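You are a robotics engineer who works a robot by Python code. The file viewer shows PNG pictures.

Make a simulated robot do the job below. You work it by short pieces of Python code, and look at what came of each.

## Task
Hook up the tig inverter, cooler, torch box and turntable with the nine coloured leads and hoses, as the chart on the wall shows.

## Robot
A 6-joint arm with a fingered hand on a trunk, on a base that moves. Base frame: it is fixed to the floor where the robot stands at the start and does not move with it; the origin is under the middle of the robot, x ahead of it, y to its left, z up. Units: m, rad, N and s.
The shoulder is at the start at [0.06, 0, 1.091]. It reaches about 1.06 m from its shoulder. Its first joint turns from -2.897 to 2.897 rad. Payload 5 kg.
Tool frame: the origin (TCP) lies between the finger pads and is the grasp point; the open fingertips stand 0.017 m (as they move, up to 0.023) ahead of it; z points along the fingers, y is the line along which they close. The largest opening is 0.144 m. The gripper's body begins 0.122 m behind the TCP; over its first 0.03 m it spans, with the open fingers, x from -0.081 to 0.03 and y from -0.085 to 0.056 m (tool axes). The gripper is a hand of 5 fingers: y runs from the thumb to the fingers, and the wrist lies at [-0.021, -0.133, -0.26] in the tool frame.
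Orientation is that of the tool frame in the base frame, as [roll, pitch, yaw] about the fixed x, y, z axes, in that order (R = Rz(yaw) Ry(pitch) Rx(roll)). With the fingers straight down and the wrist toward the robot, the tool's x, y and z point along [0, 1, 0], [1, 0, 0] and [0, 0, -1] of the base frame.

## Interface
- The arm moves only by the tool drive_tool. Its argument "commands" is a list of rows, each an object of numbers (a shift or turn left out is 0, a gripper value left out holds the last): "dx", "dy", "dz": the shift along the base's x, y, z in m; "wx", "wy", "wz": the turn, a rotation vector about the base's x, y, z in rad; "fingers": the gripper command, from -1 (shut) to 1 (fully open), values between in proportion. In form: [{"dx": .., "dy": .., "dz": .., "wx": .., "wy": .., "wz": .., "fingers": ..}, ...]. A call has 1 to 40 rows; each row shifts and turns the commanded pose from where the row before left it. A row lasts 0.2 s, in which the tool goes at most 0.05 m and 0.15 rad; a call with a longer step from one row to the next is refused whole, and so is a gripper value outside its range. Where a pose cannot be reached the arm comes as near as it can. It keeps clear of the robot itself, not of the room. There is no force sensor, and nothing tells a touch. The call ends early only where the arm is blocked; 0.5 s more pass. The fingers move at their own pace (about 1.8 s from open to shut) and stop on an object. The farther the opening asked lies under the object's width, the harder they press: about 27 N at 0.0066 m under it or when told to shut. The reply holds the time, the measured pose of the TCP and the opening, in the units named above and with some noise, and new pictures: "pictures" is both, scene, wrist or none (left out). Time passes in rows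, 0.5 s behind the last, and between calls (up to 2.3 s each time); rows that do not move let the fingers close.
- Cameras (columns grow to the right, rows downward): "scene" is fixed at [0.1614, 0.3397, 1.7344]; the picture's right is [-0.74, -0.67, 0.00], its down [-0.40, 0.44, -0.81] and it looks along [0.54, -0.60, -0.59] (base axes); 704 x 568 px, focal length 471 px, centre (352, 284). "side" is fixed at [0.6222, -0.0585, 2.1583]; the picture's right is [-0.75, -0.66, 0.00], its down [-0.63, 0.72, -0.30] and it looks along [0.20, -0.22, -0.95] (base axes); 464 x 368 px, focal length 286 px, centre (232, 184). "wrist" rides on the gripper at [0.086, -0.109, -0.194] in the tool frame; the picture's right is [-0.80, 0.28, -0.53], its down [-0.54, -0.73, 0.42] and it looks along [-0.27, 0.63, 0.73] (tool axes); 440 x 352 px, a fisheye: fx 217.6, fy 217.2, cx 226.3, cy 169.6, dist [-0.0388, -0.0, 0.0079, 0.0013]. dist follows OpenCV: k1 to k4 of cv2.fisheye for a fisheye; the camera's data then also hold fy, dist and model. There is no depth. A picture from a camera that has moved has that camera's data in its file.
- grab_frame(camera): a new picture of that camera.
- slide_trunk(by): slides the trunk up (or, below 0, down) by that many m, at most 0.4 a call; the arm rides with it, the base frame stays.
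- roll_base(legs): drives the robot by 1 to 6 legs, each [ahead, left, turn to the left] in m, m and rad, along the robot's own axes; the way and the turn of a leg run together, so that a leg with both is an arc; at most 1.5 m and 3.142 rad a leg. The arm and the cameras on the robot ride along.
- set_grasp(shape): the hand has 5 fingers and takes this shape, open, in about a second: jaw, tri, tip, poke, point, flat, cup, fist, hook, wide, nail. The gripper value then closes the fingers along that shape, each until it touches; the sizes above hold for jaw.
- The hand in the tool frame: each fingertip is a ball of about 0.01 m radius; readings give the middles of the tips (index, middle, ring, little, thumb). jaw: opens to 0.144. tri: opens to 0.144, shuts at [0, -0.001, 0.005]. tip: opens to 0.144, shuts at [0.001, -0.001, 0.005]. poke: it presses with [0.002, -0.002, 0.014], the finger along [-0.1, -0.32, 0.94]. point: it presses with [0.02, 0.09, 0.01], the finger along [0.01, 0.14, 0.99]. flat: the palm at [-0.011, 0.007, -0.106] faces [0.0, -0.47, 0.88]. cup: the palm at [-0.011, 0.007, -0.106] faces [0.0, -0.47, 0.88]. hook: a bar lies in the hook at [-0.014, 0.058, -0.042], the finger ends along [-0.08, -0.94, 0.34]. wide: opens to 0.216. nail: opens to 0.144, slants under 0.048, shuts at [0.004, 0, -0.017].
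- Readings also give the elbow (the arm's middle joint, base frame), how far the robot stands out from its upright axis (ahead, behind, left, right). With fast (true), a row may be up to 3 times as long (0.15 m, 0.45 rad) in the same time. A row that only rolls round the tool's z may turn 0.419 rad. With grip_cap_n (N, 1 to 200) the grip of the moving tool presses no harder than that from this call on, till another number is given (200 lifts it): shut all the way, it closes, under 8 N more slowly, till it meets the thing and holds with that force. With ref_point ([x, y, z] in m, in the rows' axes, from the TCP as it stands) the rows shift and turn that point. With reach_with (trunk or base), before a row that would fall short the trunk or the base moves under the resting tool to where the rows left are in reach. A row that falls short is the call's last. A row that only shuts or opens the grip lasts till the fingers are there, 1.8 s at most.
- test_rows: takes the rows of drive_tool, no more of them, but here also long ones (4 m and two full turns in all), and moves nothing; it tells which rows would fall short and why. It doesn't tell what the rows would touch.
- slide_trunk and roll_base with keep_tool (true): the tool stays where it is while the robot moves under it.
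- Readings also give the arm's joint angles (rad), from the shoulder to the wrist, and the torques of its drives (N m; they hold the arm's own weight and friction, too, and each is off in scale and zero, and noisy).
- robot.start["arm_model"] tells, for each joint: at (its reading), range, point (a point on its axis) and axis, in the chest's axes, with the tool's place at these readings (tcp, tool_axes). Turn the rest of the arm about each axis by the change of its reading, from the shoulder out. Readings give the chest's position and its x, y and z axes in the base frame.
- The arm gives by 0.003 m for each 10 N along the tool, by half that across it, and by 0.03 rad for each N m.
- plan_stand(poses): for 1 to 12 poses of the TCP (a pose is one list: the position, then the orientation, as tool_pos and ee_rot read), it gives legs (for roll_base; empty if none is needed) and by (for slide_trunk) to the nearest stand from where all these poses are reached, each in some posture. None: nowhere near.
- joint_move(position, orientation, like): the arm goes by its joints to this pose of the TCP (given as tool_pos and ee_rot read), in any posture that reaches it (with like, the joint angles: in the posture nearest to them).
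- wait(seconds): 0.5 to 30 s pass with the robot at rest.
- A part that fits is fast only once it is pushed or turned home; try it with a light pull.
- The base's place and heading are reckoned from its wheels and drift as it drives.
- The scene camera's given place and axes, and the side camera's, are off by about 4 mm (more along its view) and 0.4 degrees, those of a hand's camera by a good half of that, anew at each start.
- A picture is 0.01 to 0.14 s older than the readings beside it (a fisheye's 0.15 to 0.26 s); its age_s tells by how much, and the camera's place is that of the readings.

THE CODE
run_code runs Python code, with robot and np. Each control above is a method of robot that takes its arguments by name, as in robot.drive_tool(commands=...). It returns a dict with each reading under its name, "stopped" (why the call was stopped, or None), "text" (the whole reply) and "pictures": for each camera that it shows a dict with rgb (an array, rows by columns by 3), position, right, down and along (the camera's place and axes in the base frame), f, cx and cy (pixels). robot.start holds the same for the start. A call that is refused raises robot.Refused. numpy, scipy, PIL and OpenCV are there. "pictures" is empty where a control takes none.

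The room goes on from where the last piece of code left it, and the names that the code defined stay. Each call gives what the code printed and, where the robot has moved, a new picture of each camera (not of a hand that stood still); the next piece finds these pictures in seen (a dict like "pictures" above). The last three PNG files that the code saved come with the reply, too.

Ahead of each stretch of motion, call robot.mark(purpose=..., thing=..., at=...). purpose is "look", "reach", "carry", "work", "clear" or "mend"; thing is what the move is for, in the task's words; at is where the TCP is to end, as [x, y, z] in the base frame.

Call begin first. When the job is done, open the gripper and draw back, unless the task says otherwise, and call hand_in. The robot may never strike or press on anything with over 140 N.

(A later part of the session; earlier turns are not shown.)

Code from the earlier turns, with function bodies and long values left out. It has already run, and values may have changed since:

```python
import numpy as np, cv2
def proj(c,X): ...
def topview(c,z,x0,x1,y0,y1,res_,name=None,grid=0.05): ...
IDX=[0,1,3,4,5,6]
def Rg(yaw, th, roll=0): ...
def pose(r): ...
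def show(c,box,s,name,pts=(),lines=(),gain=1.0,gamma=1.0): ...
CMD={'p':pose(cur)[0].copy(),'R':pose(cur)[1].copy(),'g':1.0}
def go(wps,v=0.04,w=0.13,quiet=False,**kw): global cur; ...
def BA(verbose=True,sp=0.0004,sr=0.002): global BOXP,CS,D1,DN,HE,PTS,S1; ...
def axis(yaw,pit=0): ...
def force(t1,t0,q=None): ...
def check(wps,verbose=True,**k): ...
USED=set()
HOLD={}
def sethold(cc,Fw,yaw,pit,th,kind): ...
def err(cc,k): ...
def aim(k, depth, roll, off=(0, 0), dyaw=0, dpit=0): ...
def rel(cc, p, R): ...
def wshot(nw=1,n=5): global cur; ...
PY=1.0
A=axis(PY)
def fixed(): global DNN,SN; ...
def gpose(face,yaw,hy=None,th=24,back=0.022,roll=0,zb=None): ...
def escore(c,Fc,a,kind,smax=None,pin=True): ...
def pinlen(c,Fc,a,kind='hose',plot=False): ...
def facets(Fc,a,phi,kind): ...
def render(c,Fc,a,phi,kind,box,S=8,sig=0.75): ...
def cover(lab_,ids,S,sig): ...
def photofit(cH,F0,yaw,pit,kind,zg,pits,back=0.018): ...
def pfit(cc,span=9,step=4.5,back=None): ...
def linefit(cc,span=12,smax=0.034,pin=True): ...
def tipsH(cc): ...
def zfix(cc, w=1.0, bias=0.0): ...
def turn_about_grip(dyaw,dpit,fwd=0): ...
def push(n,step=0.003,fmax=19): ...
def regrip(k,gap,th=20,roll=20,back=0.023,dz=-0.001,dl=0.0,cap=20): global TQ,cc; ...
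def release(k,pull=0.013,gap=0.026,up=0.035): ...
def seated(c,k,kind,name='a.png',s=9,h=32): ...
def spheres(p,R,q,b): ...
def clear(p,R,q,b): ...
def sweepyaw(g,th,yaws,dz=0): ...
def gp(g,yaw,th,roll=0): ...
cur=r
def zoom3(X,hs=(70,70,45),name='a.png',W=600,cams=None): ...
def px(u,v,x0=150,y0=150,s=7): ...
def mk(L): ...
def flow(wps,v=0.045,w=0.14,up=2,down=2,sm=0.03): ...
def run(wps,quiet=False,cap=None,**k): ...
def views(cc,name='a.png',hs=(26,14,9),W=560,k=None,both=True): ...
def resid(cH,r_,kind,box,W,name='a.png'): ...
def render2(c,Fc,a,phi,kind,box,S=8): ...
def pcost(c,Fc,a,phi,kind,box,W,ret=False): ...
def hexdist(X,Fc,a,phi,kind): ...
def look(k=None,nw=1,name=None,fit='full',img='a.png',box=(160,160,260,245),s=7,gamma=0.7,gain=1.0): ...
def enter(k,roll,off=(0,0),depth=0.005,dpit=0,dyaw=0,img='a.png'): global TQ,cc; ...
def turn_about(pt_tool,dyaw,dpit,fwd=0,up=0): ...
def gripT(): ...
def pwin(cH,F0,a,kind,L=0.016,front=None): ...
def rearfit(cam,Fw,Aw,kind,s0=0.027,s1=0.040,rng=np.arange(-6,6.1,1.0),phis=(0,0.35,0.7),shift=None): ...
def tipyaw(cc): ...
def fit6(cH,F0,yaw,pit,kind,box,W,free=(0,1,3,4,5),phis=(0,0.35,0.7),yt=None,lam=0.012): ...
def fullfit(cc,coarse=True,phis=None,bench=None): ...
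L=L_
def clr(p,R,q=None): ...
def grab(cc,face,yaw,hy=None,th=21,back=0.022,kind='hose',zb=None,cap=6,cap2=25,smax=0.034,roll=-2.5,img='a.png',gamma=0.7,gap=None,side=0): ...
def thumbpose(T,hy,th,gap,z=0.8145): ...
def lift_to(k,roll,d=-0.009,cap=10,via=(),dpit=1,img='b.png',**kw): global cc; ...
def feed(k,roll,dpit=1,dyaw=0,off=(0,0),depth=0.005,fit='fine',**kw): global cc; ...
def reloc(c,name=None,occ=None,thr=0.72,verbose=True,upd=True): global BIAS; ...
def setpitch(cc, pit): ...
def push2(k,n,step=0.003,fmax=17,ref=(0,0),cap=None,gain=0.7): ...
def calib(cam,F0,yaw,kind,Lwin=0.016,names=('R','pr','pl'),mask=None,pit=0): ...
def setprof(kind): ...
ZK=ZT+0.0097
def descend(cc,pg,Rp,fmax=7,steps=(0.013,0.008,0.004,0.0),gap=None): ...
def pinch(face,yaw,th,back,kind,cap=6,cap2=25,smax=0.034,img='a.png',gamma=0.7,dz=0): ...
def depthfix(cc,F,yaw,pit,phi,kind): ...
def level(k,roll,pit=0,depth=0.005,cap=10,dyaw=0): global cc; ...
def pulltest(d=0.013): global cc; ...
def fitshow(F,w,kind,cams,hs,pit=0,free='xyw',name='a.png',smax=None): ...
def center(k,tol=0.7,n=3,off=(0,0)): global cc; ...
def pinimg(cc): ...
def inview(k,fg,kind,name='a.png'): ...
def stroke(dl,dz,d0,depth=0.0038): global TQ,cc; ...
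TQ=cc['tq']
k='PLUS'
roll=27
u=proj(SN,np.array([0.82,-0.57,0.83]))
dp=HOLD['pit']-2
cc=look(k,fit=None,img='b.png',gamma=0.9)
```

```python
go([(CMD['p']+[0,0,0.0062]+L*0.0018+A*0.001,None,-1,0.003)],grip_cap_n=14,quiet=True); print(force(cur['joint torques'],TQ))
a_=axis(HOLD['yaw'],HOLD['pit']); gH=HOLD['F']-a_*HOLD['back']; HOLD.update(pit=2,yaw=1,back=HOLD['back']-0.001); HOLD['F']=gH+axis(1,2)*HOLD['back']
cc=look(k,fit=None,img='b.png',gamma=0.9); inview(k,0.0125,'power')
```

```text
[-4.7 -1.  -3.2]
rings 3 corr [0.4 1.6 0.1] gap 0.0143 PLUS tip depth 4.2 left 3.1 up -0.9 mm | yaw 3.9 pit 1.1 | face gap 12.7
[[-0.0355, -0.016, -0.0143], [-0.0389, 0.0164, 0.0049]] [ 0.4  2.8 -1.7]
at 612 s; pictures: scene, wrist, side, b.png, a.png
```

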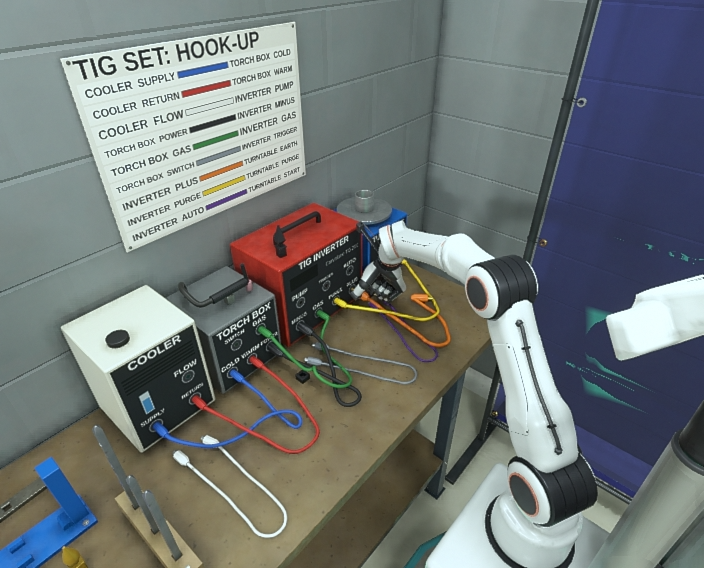

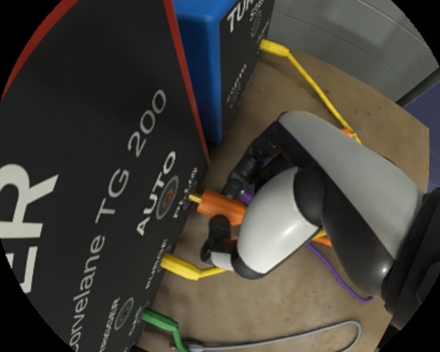

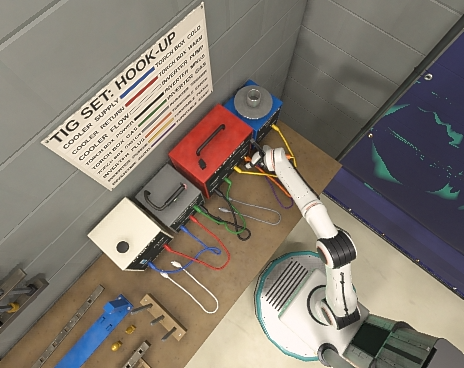

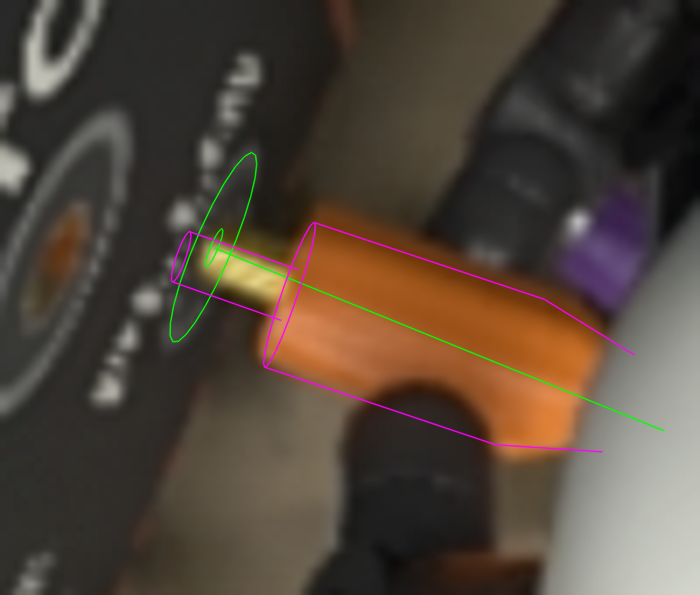

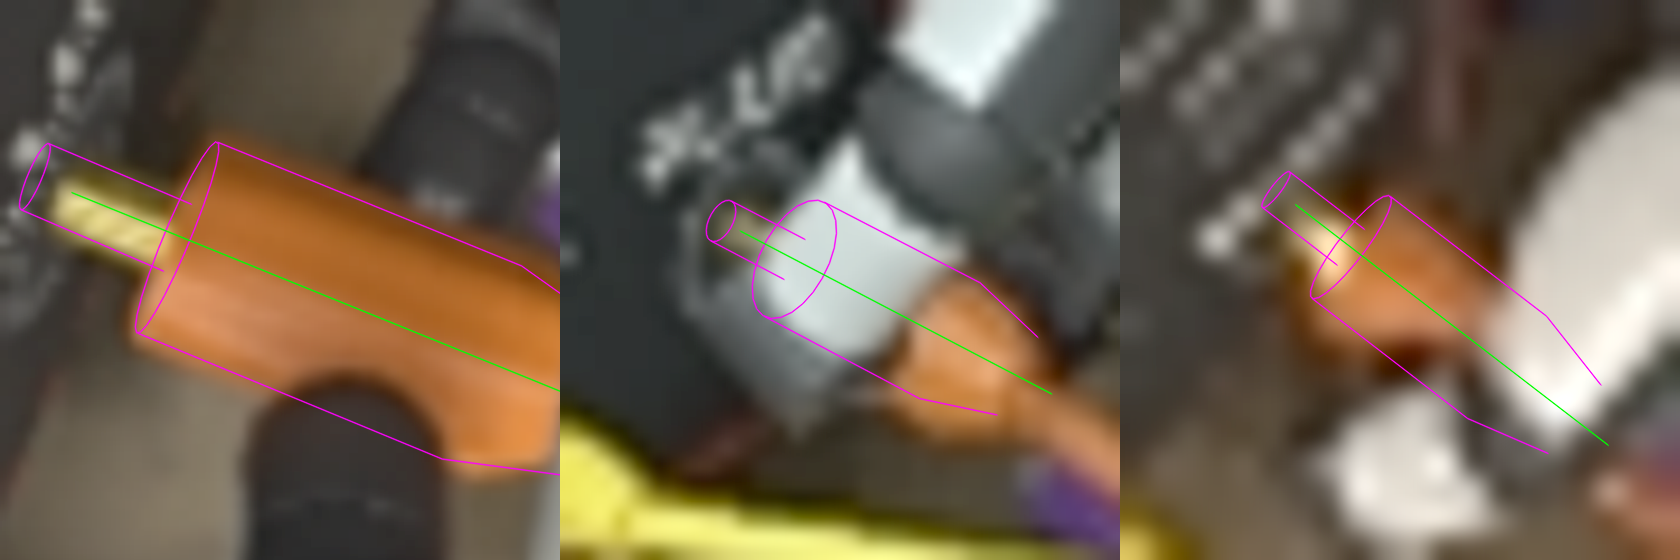

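```python
sethold(cc,PTS[k]-A*0.0125+[0,0,-0.0008],PY,4.0,26,'power'); HOLD['back']=0.026
go([(CMD['p']+[0,0,0.0015],None,None,0.003)],quiet=True)
push2(k,2,step=0.0025,fmax=10)
print(check([(CMD['p']+A*0.014,None,None)]))
push2(k,2,step=0.003,cap=27,fmax=17)
cc=look(k,fit=None,img=None); print(force(cc['tq'],TQ)); inview(k,0.005,'power')
```

```text
[-2.2 -1.6 -4. ] off [-0.9 -1.7] face gap 10.4 gap 0.0139
[-2.8 -1.6 -4.8] off [-1.1 -1.3] face gap 7.0 gap 0.0139
rows 1 ikerr 0.0000 jump 0.06 marg 1.25 qend [ 0.44  0.62  1.32 -0.27  0.93  1.05] clear {'cam-inv': 13, 'knuckle-tt': 24, 'thumb-inv': 29}
True
[-9.1 -2.1 -4.7] off [-0.7 -0.2] face gap 5.4 gap 0.0136
[-7.5 -1.5 -3.5] off [-0.5 -1.5] face gap 3.5 gap 0.0135
rings 3 corr [0.6 1.3 0.2] gap 0.0135 PLUS tip depth 13.6 left 0.4 up 4.8 mm | yaw 0.2 pit 4.1 | face gap 3.2
[-6.2 -1.7 -4.2]
[[-0.0264, -0.0155, -0.0102], [-0.0316, 0.0169, 0.0086]] [-2.2  1.  -2.4]
at 616 s; pictures: scene, wrist, side, a.png
```

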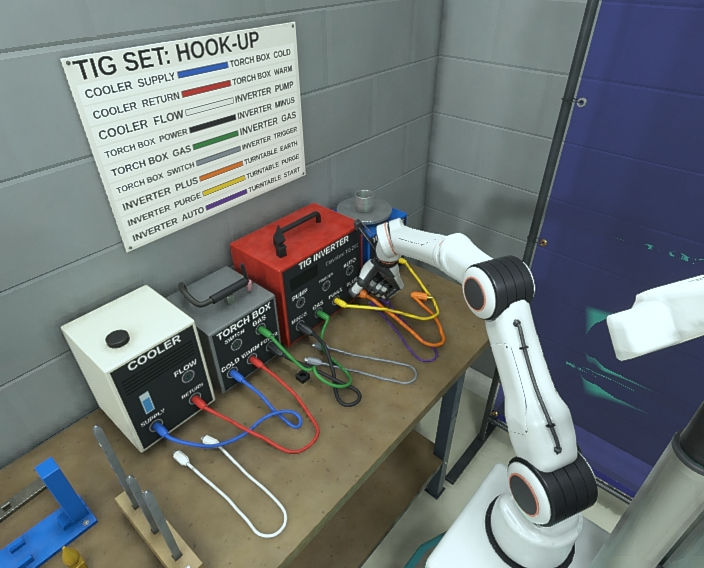

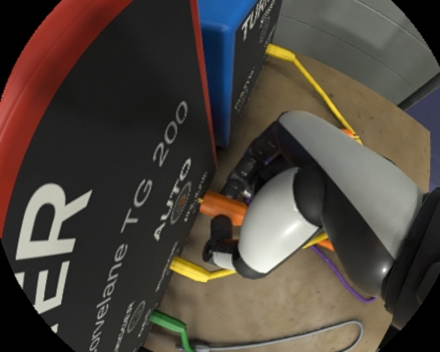

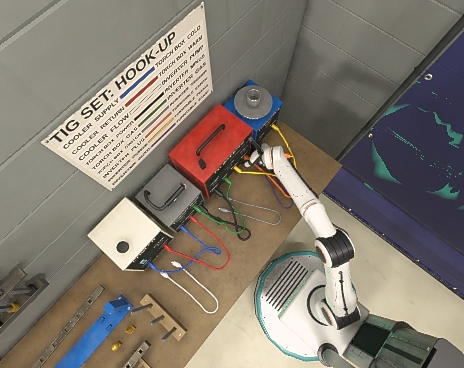

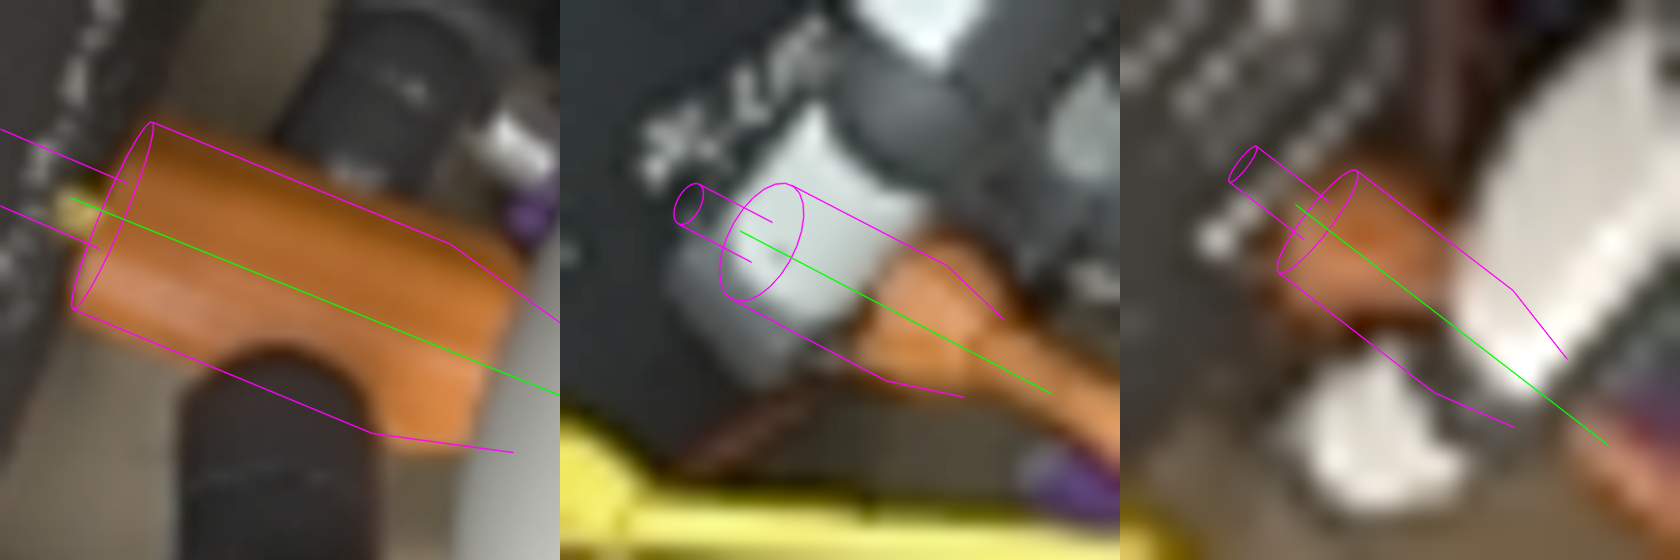

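```python
push2(k,5,step=0.003,fmax=18,ref=(0,0.0003))
cc=look(k,fit=None,img=None); print(force(cc['tq'],TQ)); inview(k,0.0,'power')
```

```text
[-12.3  -1.2  -2.2] off [0.1 1.2] face gap 1.9 gap 0.0137
[-10.2  -2.7  -2.2] off [-1.4  1. ] face gap -2.8 gap 0.0141
[-18.   -2.7  -3.3] off [0.6 1.3] face gap -3.1 gap 0.0144
[-23.2  -2.4  -2.6] off [0.4 0.8] face gap -6.2 gap 0.0153
rings 4 corr [-0.2  1.6  0.1] gap 0.0153 PLUS tip depth 21.8 left -0.1 up 2.9 mm | yaw -0.6 pit 4.0 | face gap -4.9
[-20.3  -2.8  -4. ]
[[-0.0119, -0.0164, -0.01], [-0.0254, 0.0176, 0.0062]] [-4.5  0.7 -0.9]
at 618 s; pictures: scene, wrist, side, a.png
```

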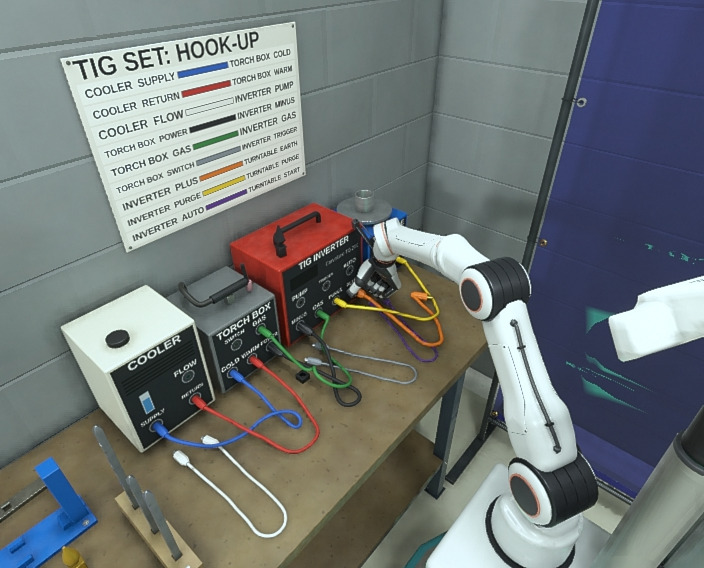

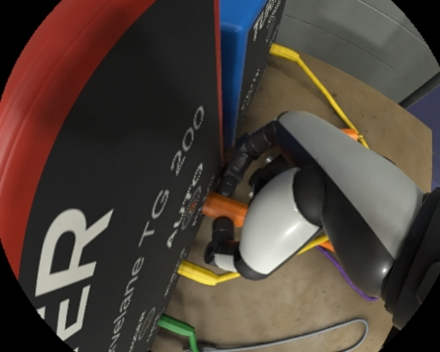

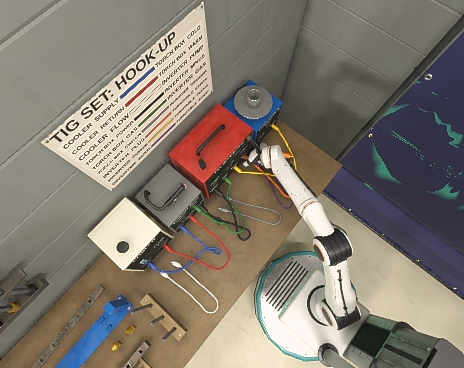

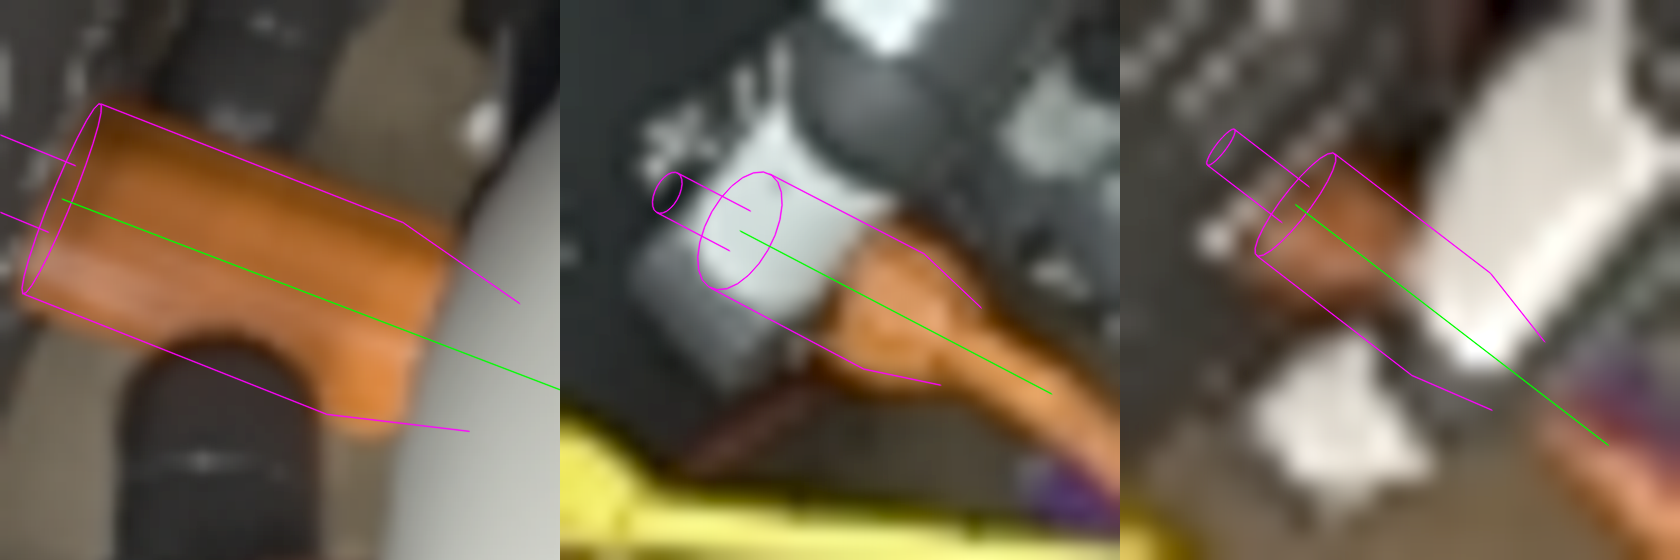

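```python
pulltest(0.0125)
u=proj(SN,np.array([0.78,-0.66,0.815])); show(SN,(u[0]-30,u[1]-25,u[0]+30,u[1]+25),14,'a.png',gamma=0.8)
f=fitshow([0.775,-0.68,ZK],-135,'power',[SN],(25,),name='c.png'); FO,wO=f[0],f[1]
q0=np.array(cur['joint angles']); qq=q0
for hy in (-60,-80,-100,-115,-125,-135):
    out=[]
    for th_ in (0,8,16):
        q,e,km,d=clr(*gpose(FO,wO,hy,th_,0.014,-2.5,0.812),qq); out.append((th_,round(q[IDX][5],2),round(e,4),km,d))
    qq=q; print(hy,out)
```

```text
pull [11.2 -5.3 -4.6] moved -4.4
rings 3 corr [0.2 1.8 0. ] gap 0.0138 PLUS tip depth 18.5 left 1.5 up 3.2 mm | yaw 0.2 pit 3.9 | face gap -1.6
(array([ 0.7801, -0.6747,  0.8132]), np.float64(-139.29592457620987), 0.0, np.float64(4.714287769950206))
-60 [(0, np.float64(1.18), np.float64(0.0), 'cam-tt', -12), (8, np.float64(1.6), np.float64(0.0), 'cam-tt', 1), (16, np.float64(1.88), np.float64(0.0), 'cam-tt', 14)]
-80 [(0, np.float64(1.04), np.float64(0.0282), 'w2-tt', -6), (8, np.float64(1.22), np.float64(0.0122), 'w2-inv', -14), (16, np.float64(1.58), np.float64(0.0), 'w1-inv', -17)]
-100 [(0, np.float64(1.39), np.float64(0.0543), 'w2-plate', -21), (8, np.float64(1.44), np.float64(0.0439), 'w2-plate', -17), (16, np.float64(1.5), np.float64(0.0346), 'w2-tt', -27)]
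-115 [(0, np.float64(1.65), np.float64(0.0677), 'w2-plate', -17), (8, np.float64(1.7), np.float64(0.0631), 'w2-plate', -32), (16, np.float64(1.76), np.float64(0.0592), 'w2-plate', -38)]
-125 [(0, np.float64(1.83), np.float64(0.0727), 'w2-plate', -5), (8, np.float64(1.88), np.float64(0.0723), 'w2-plate', -29), (16, np.float64(1.93), np.float64(0.0726), 'w2-plate', -46)]
-135 [(0, np.float64(2.0), np.float64(0.0742), 'w2-tt', 8), (8, np.float64(2.05), np.float64(0.0782), 'w2-plate', -17), (16, np.float64(2.1), np.float64(0.0828), 'w2-plate', -45)]
at 620 s; pictures: scene, wrist, side, b.png, a.png, c.png
```

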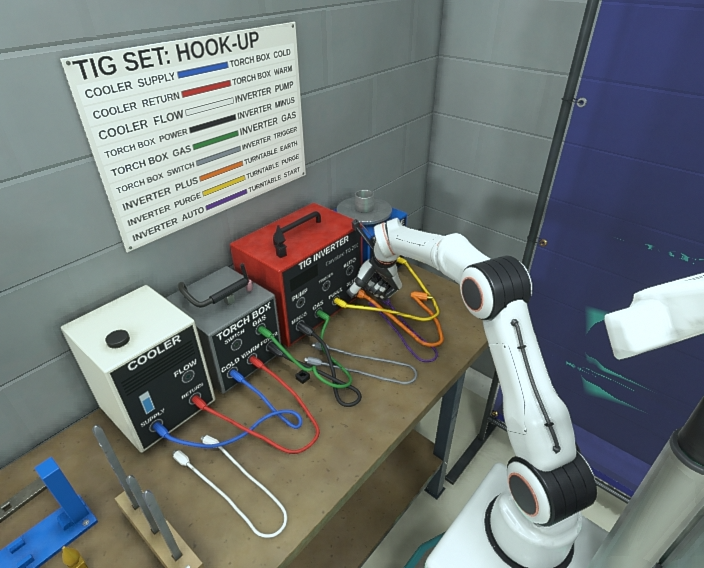

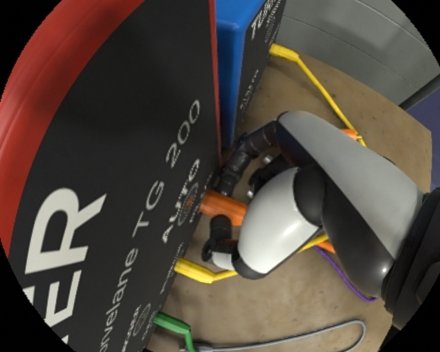

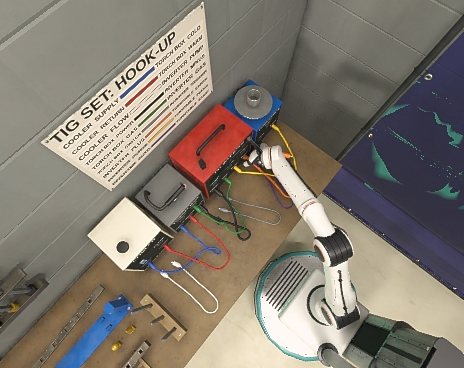

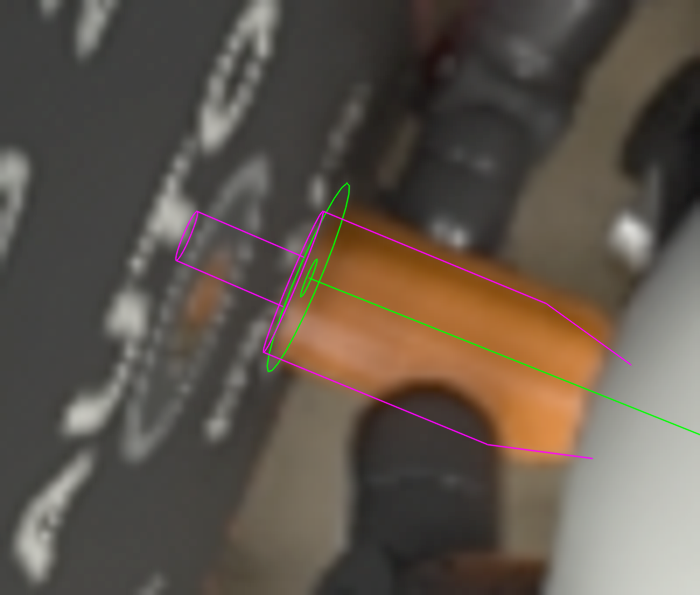

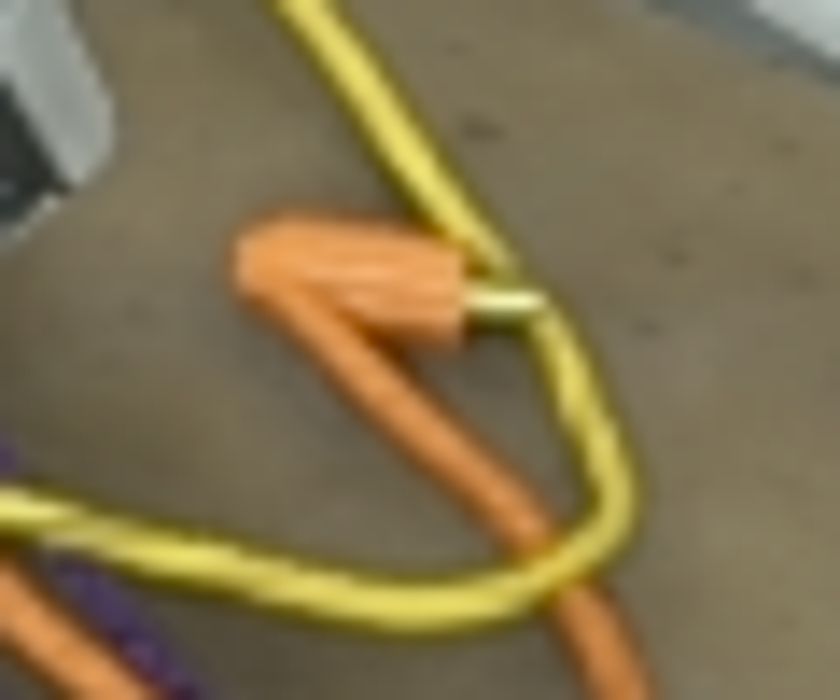

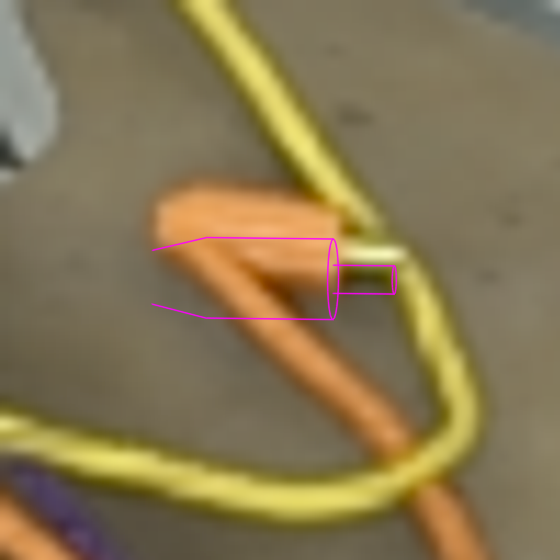

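```python
USED.add('PLUS')
robot.mark(purpose='clear',thing='orange plug in inverter PLUS',at=(CMD['p']-CMD['R'][:,2]*0.035).tolist())
go([(CMD['p']+A*0.005,None,0.031)],quiet=True)
go([(CMD['p']-CMD['R'][:,2]*0.035-A*0.01,None,None,0.02)],quiet=True)
TIPP=np.array([0.003,0.001,0.005])   # middle of the poking fingertip, tool frame (checked below)
def pk(g,yaw,th,roll=0): R=Rg(yaw,th,roll); return np.array(g)-R@TIPP,R
robot.mark(purpose='reach',thing='pin of the second orange plug, to turn the plug round',at=[0.762,-0.672,0.812])
run([gp([0.84,-0.59,0.93],0,20,14)+(None,),pk([0.765,-0.668,0.875],0,10,0)+(None,)])
cur=robot.set_grasp(shape='poke'); CMD['g']=1.0; print(cur['fingertips'],cur['finger_gap'])
cc=reloc(wshot(),verbose=True); fixed()
topview(cc,ZK,0.68,0.92,-0.80,-0.55,0.0003,'a.png',grid=0.02); topview(DNN,ZK,0.68,0.92,-0.80,-0.55,0.0004,'b.png',grid=0.02);
```

```text
rows 7 ikerr 0.0000 jump 0.14 marg 0.94 qend [ 0.57  0.38  1.62 -0.92  0.89  1.25] clear {}
t623.7 tcp [ 0.761  -0.6653  0.8784] err mm [-0.2  1.7 -1. ] rot [ 0.1 -0.3 -0. ] gap 0.0323 q [ 0.57  0.37  1.63 -0.91  0.88  1.26]
[[0.002, 0.0074, 0.0066], [-0.0134, -0.0051, -0.0642], [-0.0359, -0.01, -0.0737], [-0.0547, -0.0134, -0.0796], [0.0131, -0.0009, -0.0558]] 0.0
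reloc [ 0.4  1.2  1.   0.  -0.9 -0.3] EARTH:0.97(0.0,-0.0) START:0.95(0.0,0.1)
at 626 s; pictures: scene, wrist, side, a.png, b.png
```

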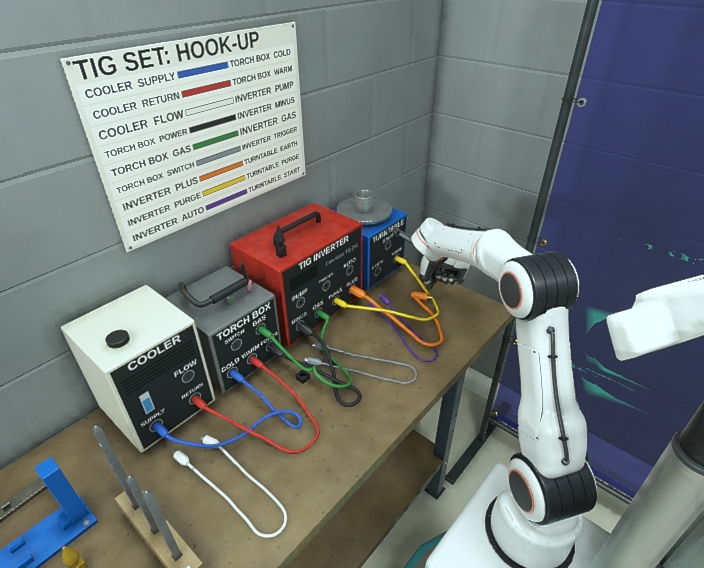

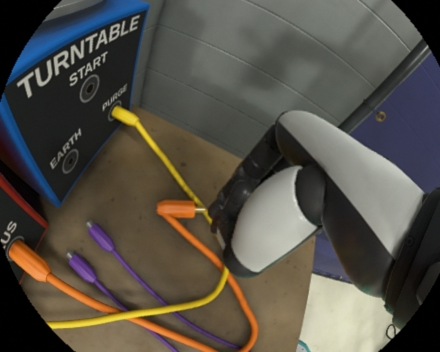

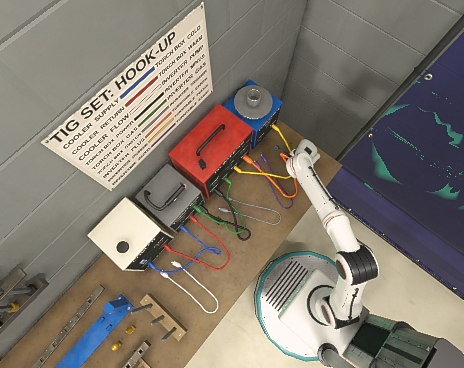

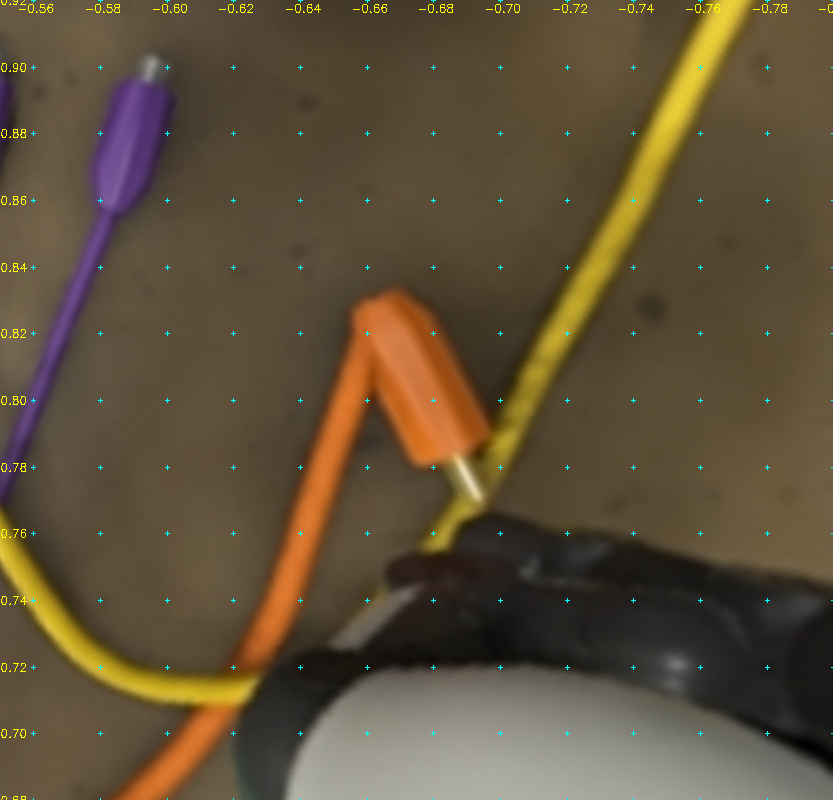

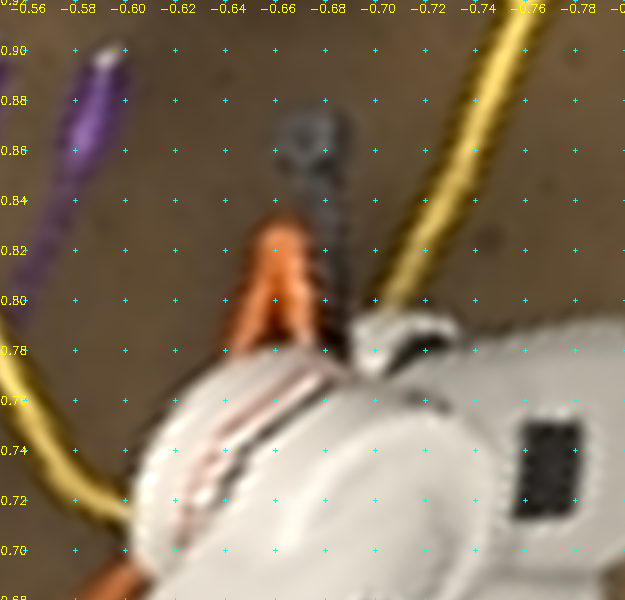

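```python
TIPP=np.array([0.002,0.0074,0.0066]); off=cc['tp']-CMD['p']; print(off)
def pkc(g,yaw=0,th=10,roll=0,v=0.01): p,R=pk(g,yaw,th,roll); return (p-off,R,None,v)
t0=cc['tq']
path=[pkc([0.772,-0.663,0.835],v=0.02),pkc([0.772,-0.663,0.8138],v=0.007)]; assert check(path); go(path,quiet=True); print(force(cur['joint torques'],t0))
robot.mark(purpose='work',thing='second orange plug, turned round to face the panel',at=[0.85,-0.70,0.81])
path=[pkc([0.779,-0.668,0.8138],v=0.006),pkc([0.785,-0.686,0.8138],v=0.007),pkc([0.801,-0.704,0.8138],v=0.007)]; assert check(path); go(path,quiet=True); print(force(cur['joint torques'],t0))
cc=reloc(wshot(),verbose=False); fixed(); print(cc['tp']+cc['tR']@TIPP)
topview(cc,ZK,0.70,0.94,-0.80,-0.55,0.0003,'a.png',grid=0.02); topview(SN,ZK,0.70,0.94,-0.80,-0.55,0.0004,'b.png',grid=0.02);
```

```text
[ 0.0013  0.0041 -0.0009]
rows 6 ikerr 0.0000 jump 0.06 marg 0.89 qend [ 0.55  0.44  1.68 -0.99  0.79  1.42] clear {}
[ 1.5 -2.2  0.2]
rows 9 ikerr 0.0000 jump 0.02 marg 0.91 qend [ 0.59  0.57  1.49 -0.93  0.82  1.3 ] clear {}
[ 5.  -4.6 -6.5]
[ 0.8029 -0.7041  0.8141]
at 630 s; pictures: scene, wrist, side, a.png, b.png
```

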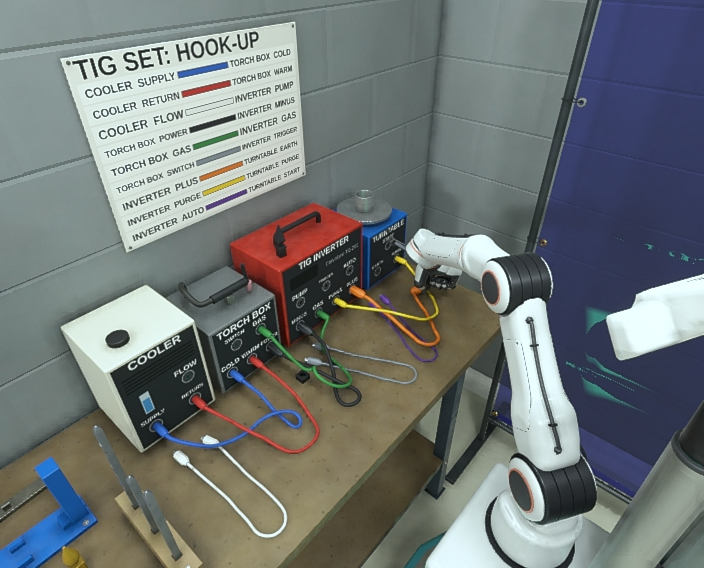

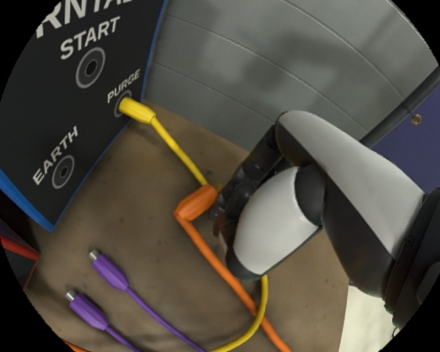

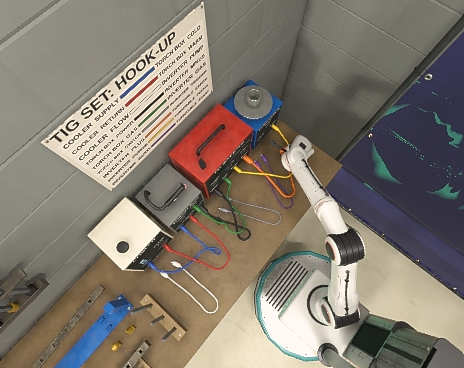

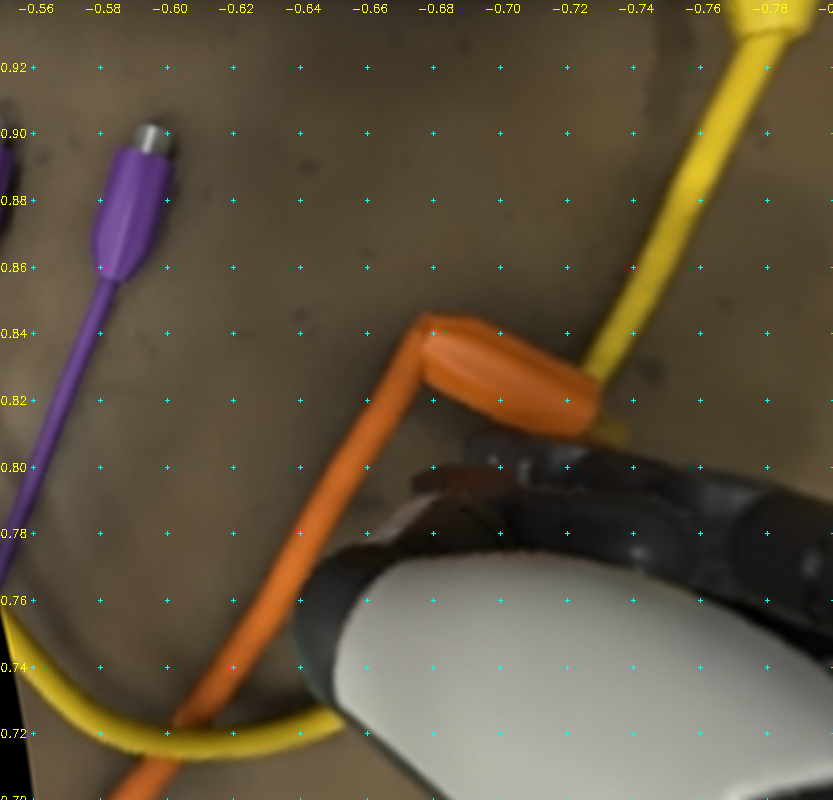

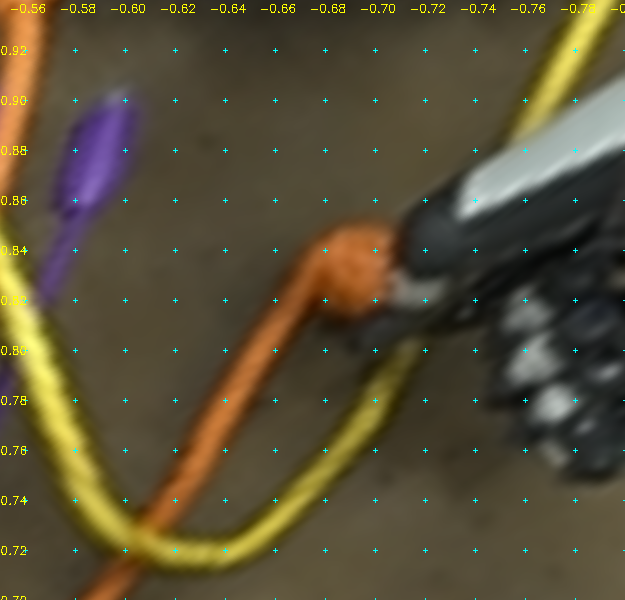

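```python
off=cc['tp']-CMD['p']; t0=cc['tq']
path=[pkc([0.807,-0.68,0.8135],v=0.01),pkc([0.806,-0.65,0.8135],v=0.008),pkc([0.80,-0.62,0.8135],v=0.008)]; assert check(path); go(path,quiet=True); print(force(cur['joint torques'],t0))
cc=reloc(wshot(),verbose=False); fixed(); print(cc['tp']+cc['tR']@TIPP)
topview(cc,ZK,0.70,0.94,-0.78,-0.53,0.0003,'a.png',grid=0.02); topview(DNN,ZK,0.70,0.94,-0.78,-0.53,0.0004,'b.png',grid=0.02);
```

```text
rows 11 ikerr 0.0000 jump 0.02 marg 0.90 qend [ 0.46  0.45  1.67 -1.02  0.86  1.48] clear {}
[-3.1  2.8  5.7]
[ 0.7972 -0.6202  0.8137]
at 634 s; pictures: scene, wrist, side, a.png, b.png
```

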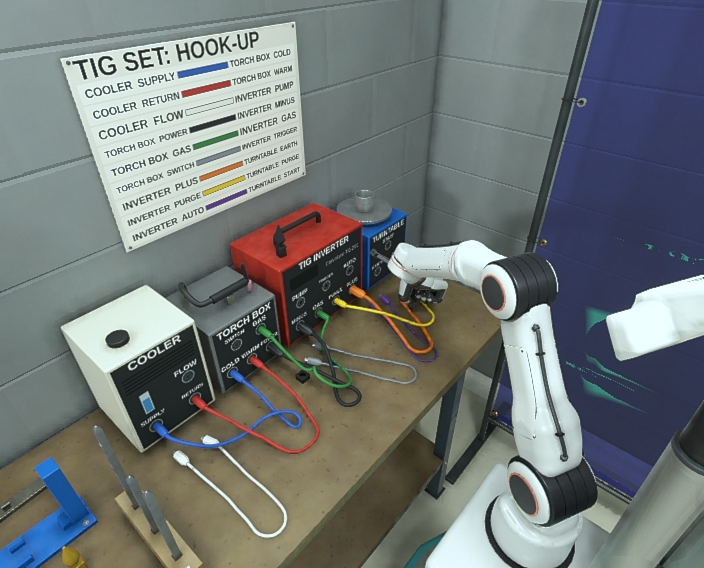

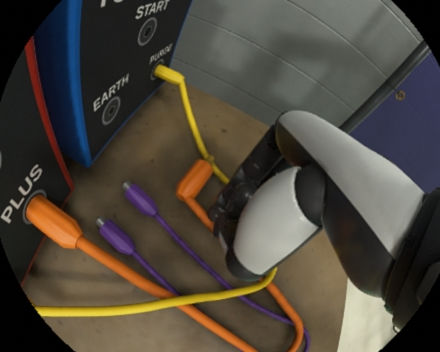

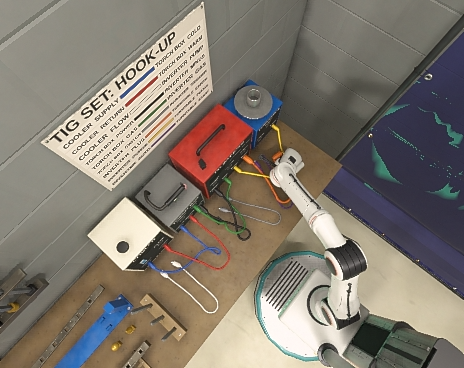

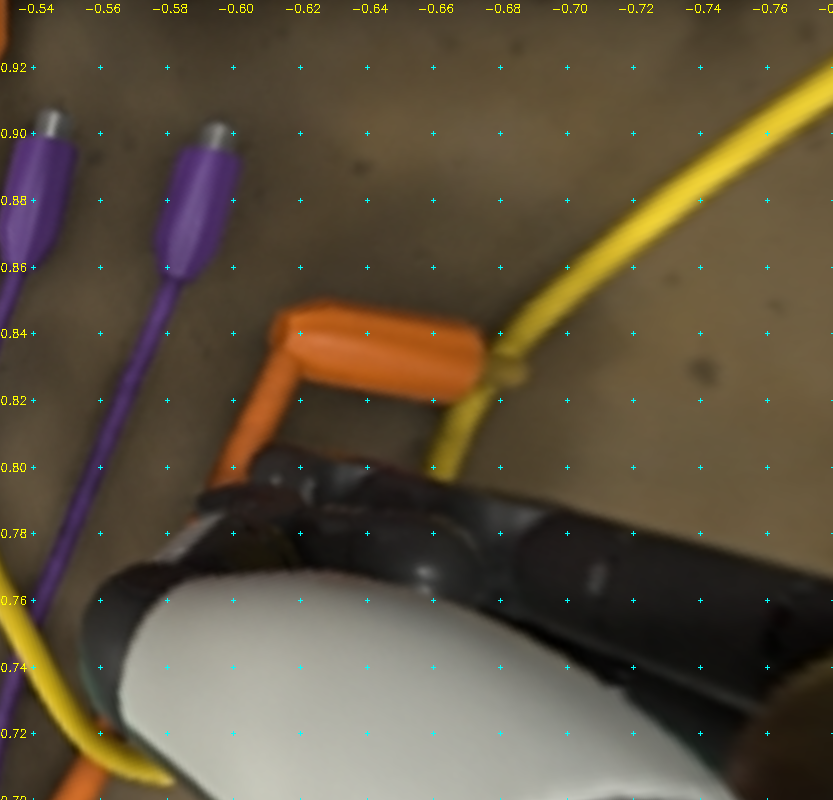

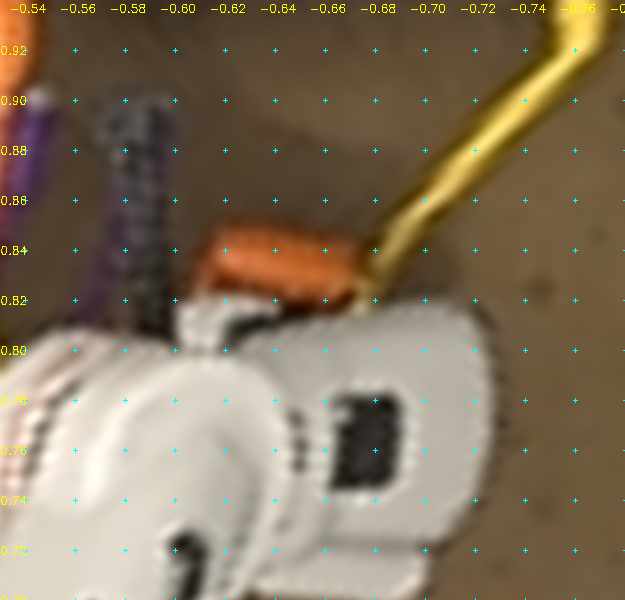

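```python
off=cc['tp']-CMD['p']; t0=cc['tq']
path=[pkc([0.800,-0.648,0.8130],v=0.012),pkc([0.799,-0.69,0.8130],v=0.009),pkc([0.797,-0.722,0.8130],v=0.009)]; assert check(path); go(path,quiet=True); print(force(cur['joint torques'],t0))
cc=reloc(wshot(),verbose=False); fixed(); print(cc['tp']+cc['tR']@TIPP)
topview(cc,ZK,0.70,0.94,-0.78,-0.53,0.0003,'a.png',grid=0.02);
```

```text
rows 12 ikerr 0.0000 jump 0.03 marg 0.92 qend [ 0.61  0.59  1.46 -0.91  0.81  1.27] clear {}
[ 2.9 -0.1 -1. ]
[ 0.798  -0.7204  0.8144]
at 638 s; pictures: scene, wrist, side, a.png
```

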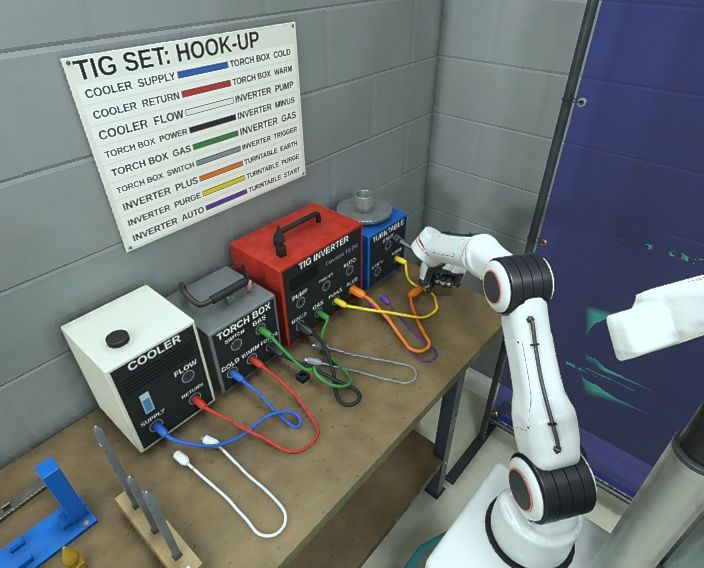

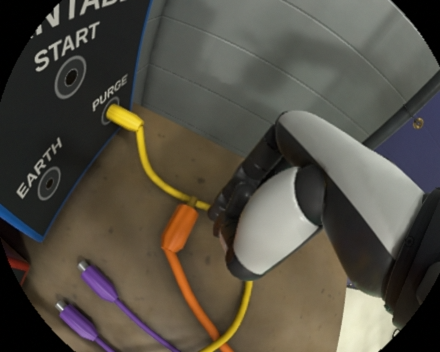

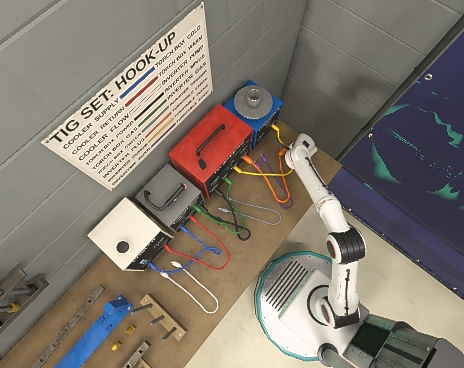

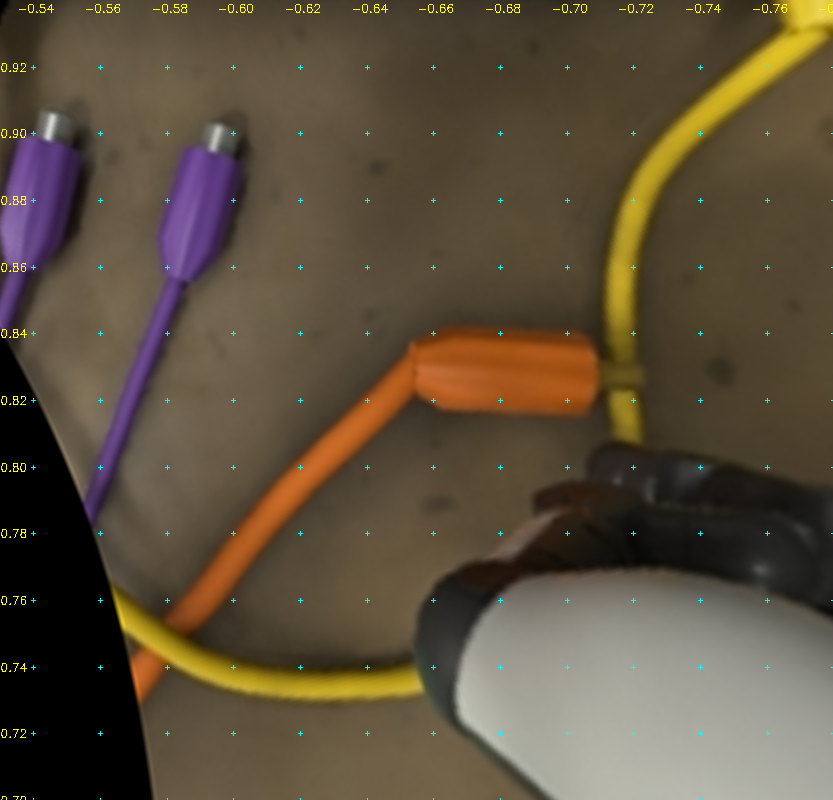

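```python
off=cc['tp']-CMD['p']; t0=cc['tq']
path=[pkc([0.799,-0.712,0.842],v=0.02),pkc([0.845,-0.668,0.845],v=0.03),pkc([0.856,-0.659,0.835],v=0.015),pkc([0.856,-0.659,0.8135],v=0.009)]; assert check(path); go(path,quiet=True); print(force(cur['joint torques'],t0))
path=[pkc([0.83,-0.656,0.8135],v=0.008),pkc([0.803,-0.660,0.8135],v=0.008)]; assert check(path); go(path,quiet=True); print(force(cur['joint torques'],t0))
cc=reloc(wshot(),verbose=False); fixed(); print(cc['tp']+cc['tR']@TIPP)
topview(cc,ZK,0.70,0.94,-0.78,-0.53,0.0003,'a.png',grid=0.02); topview(SN,ZK,0.70,0.94,-0.78,-0.53,0.0004,'b.png',grid=0.02);
```

```text
rows 10 ikerr 0.0000 jump 0.03 marg 1.11 qend [ 0.48  0.64  1.37 -0.97  0.93  1.34] clear {'cam-inv': 23}
[ 2.4 -4.8 -5.8]
rows 8 ikerr 0.0000 jump 0.03 marg 0.99 qend [ 0.52  0.51  1.58 -0.98  0.84  1.4 ] clear {'cam-inv': 30}
[-2.3 -0.5  0.6]
[ 0.8028 -0.6611  0.8125]
at 643 s; pictures: scene, wrist, side, a.png, b.png
```

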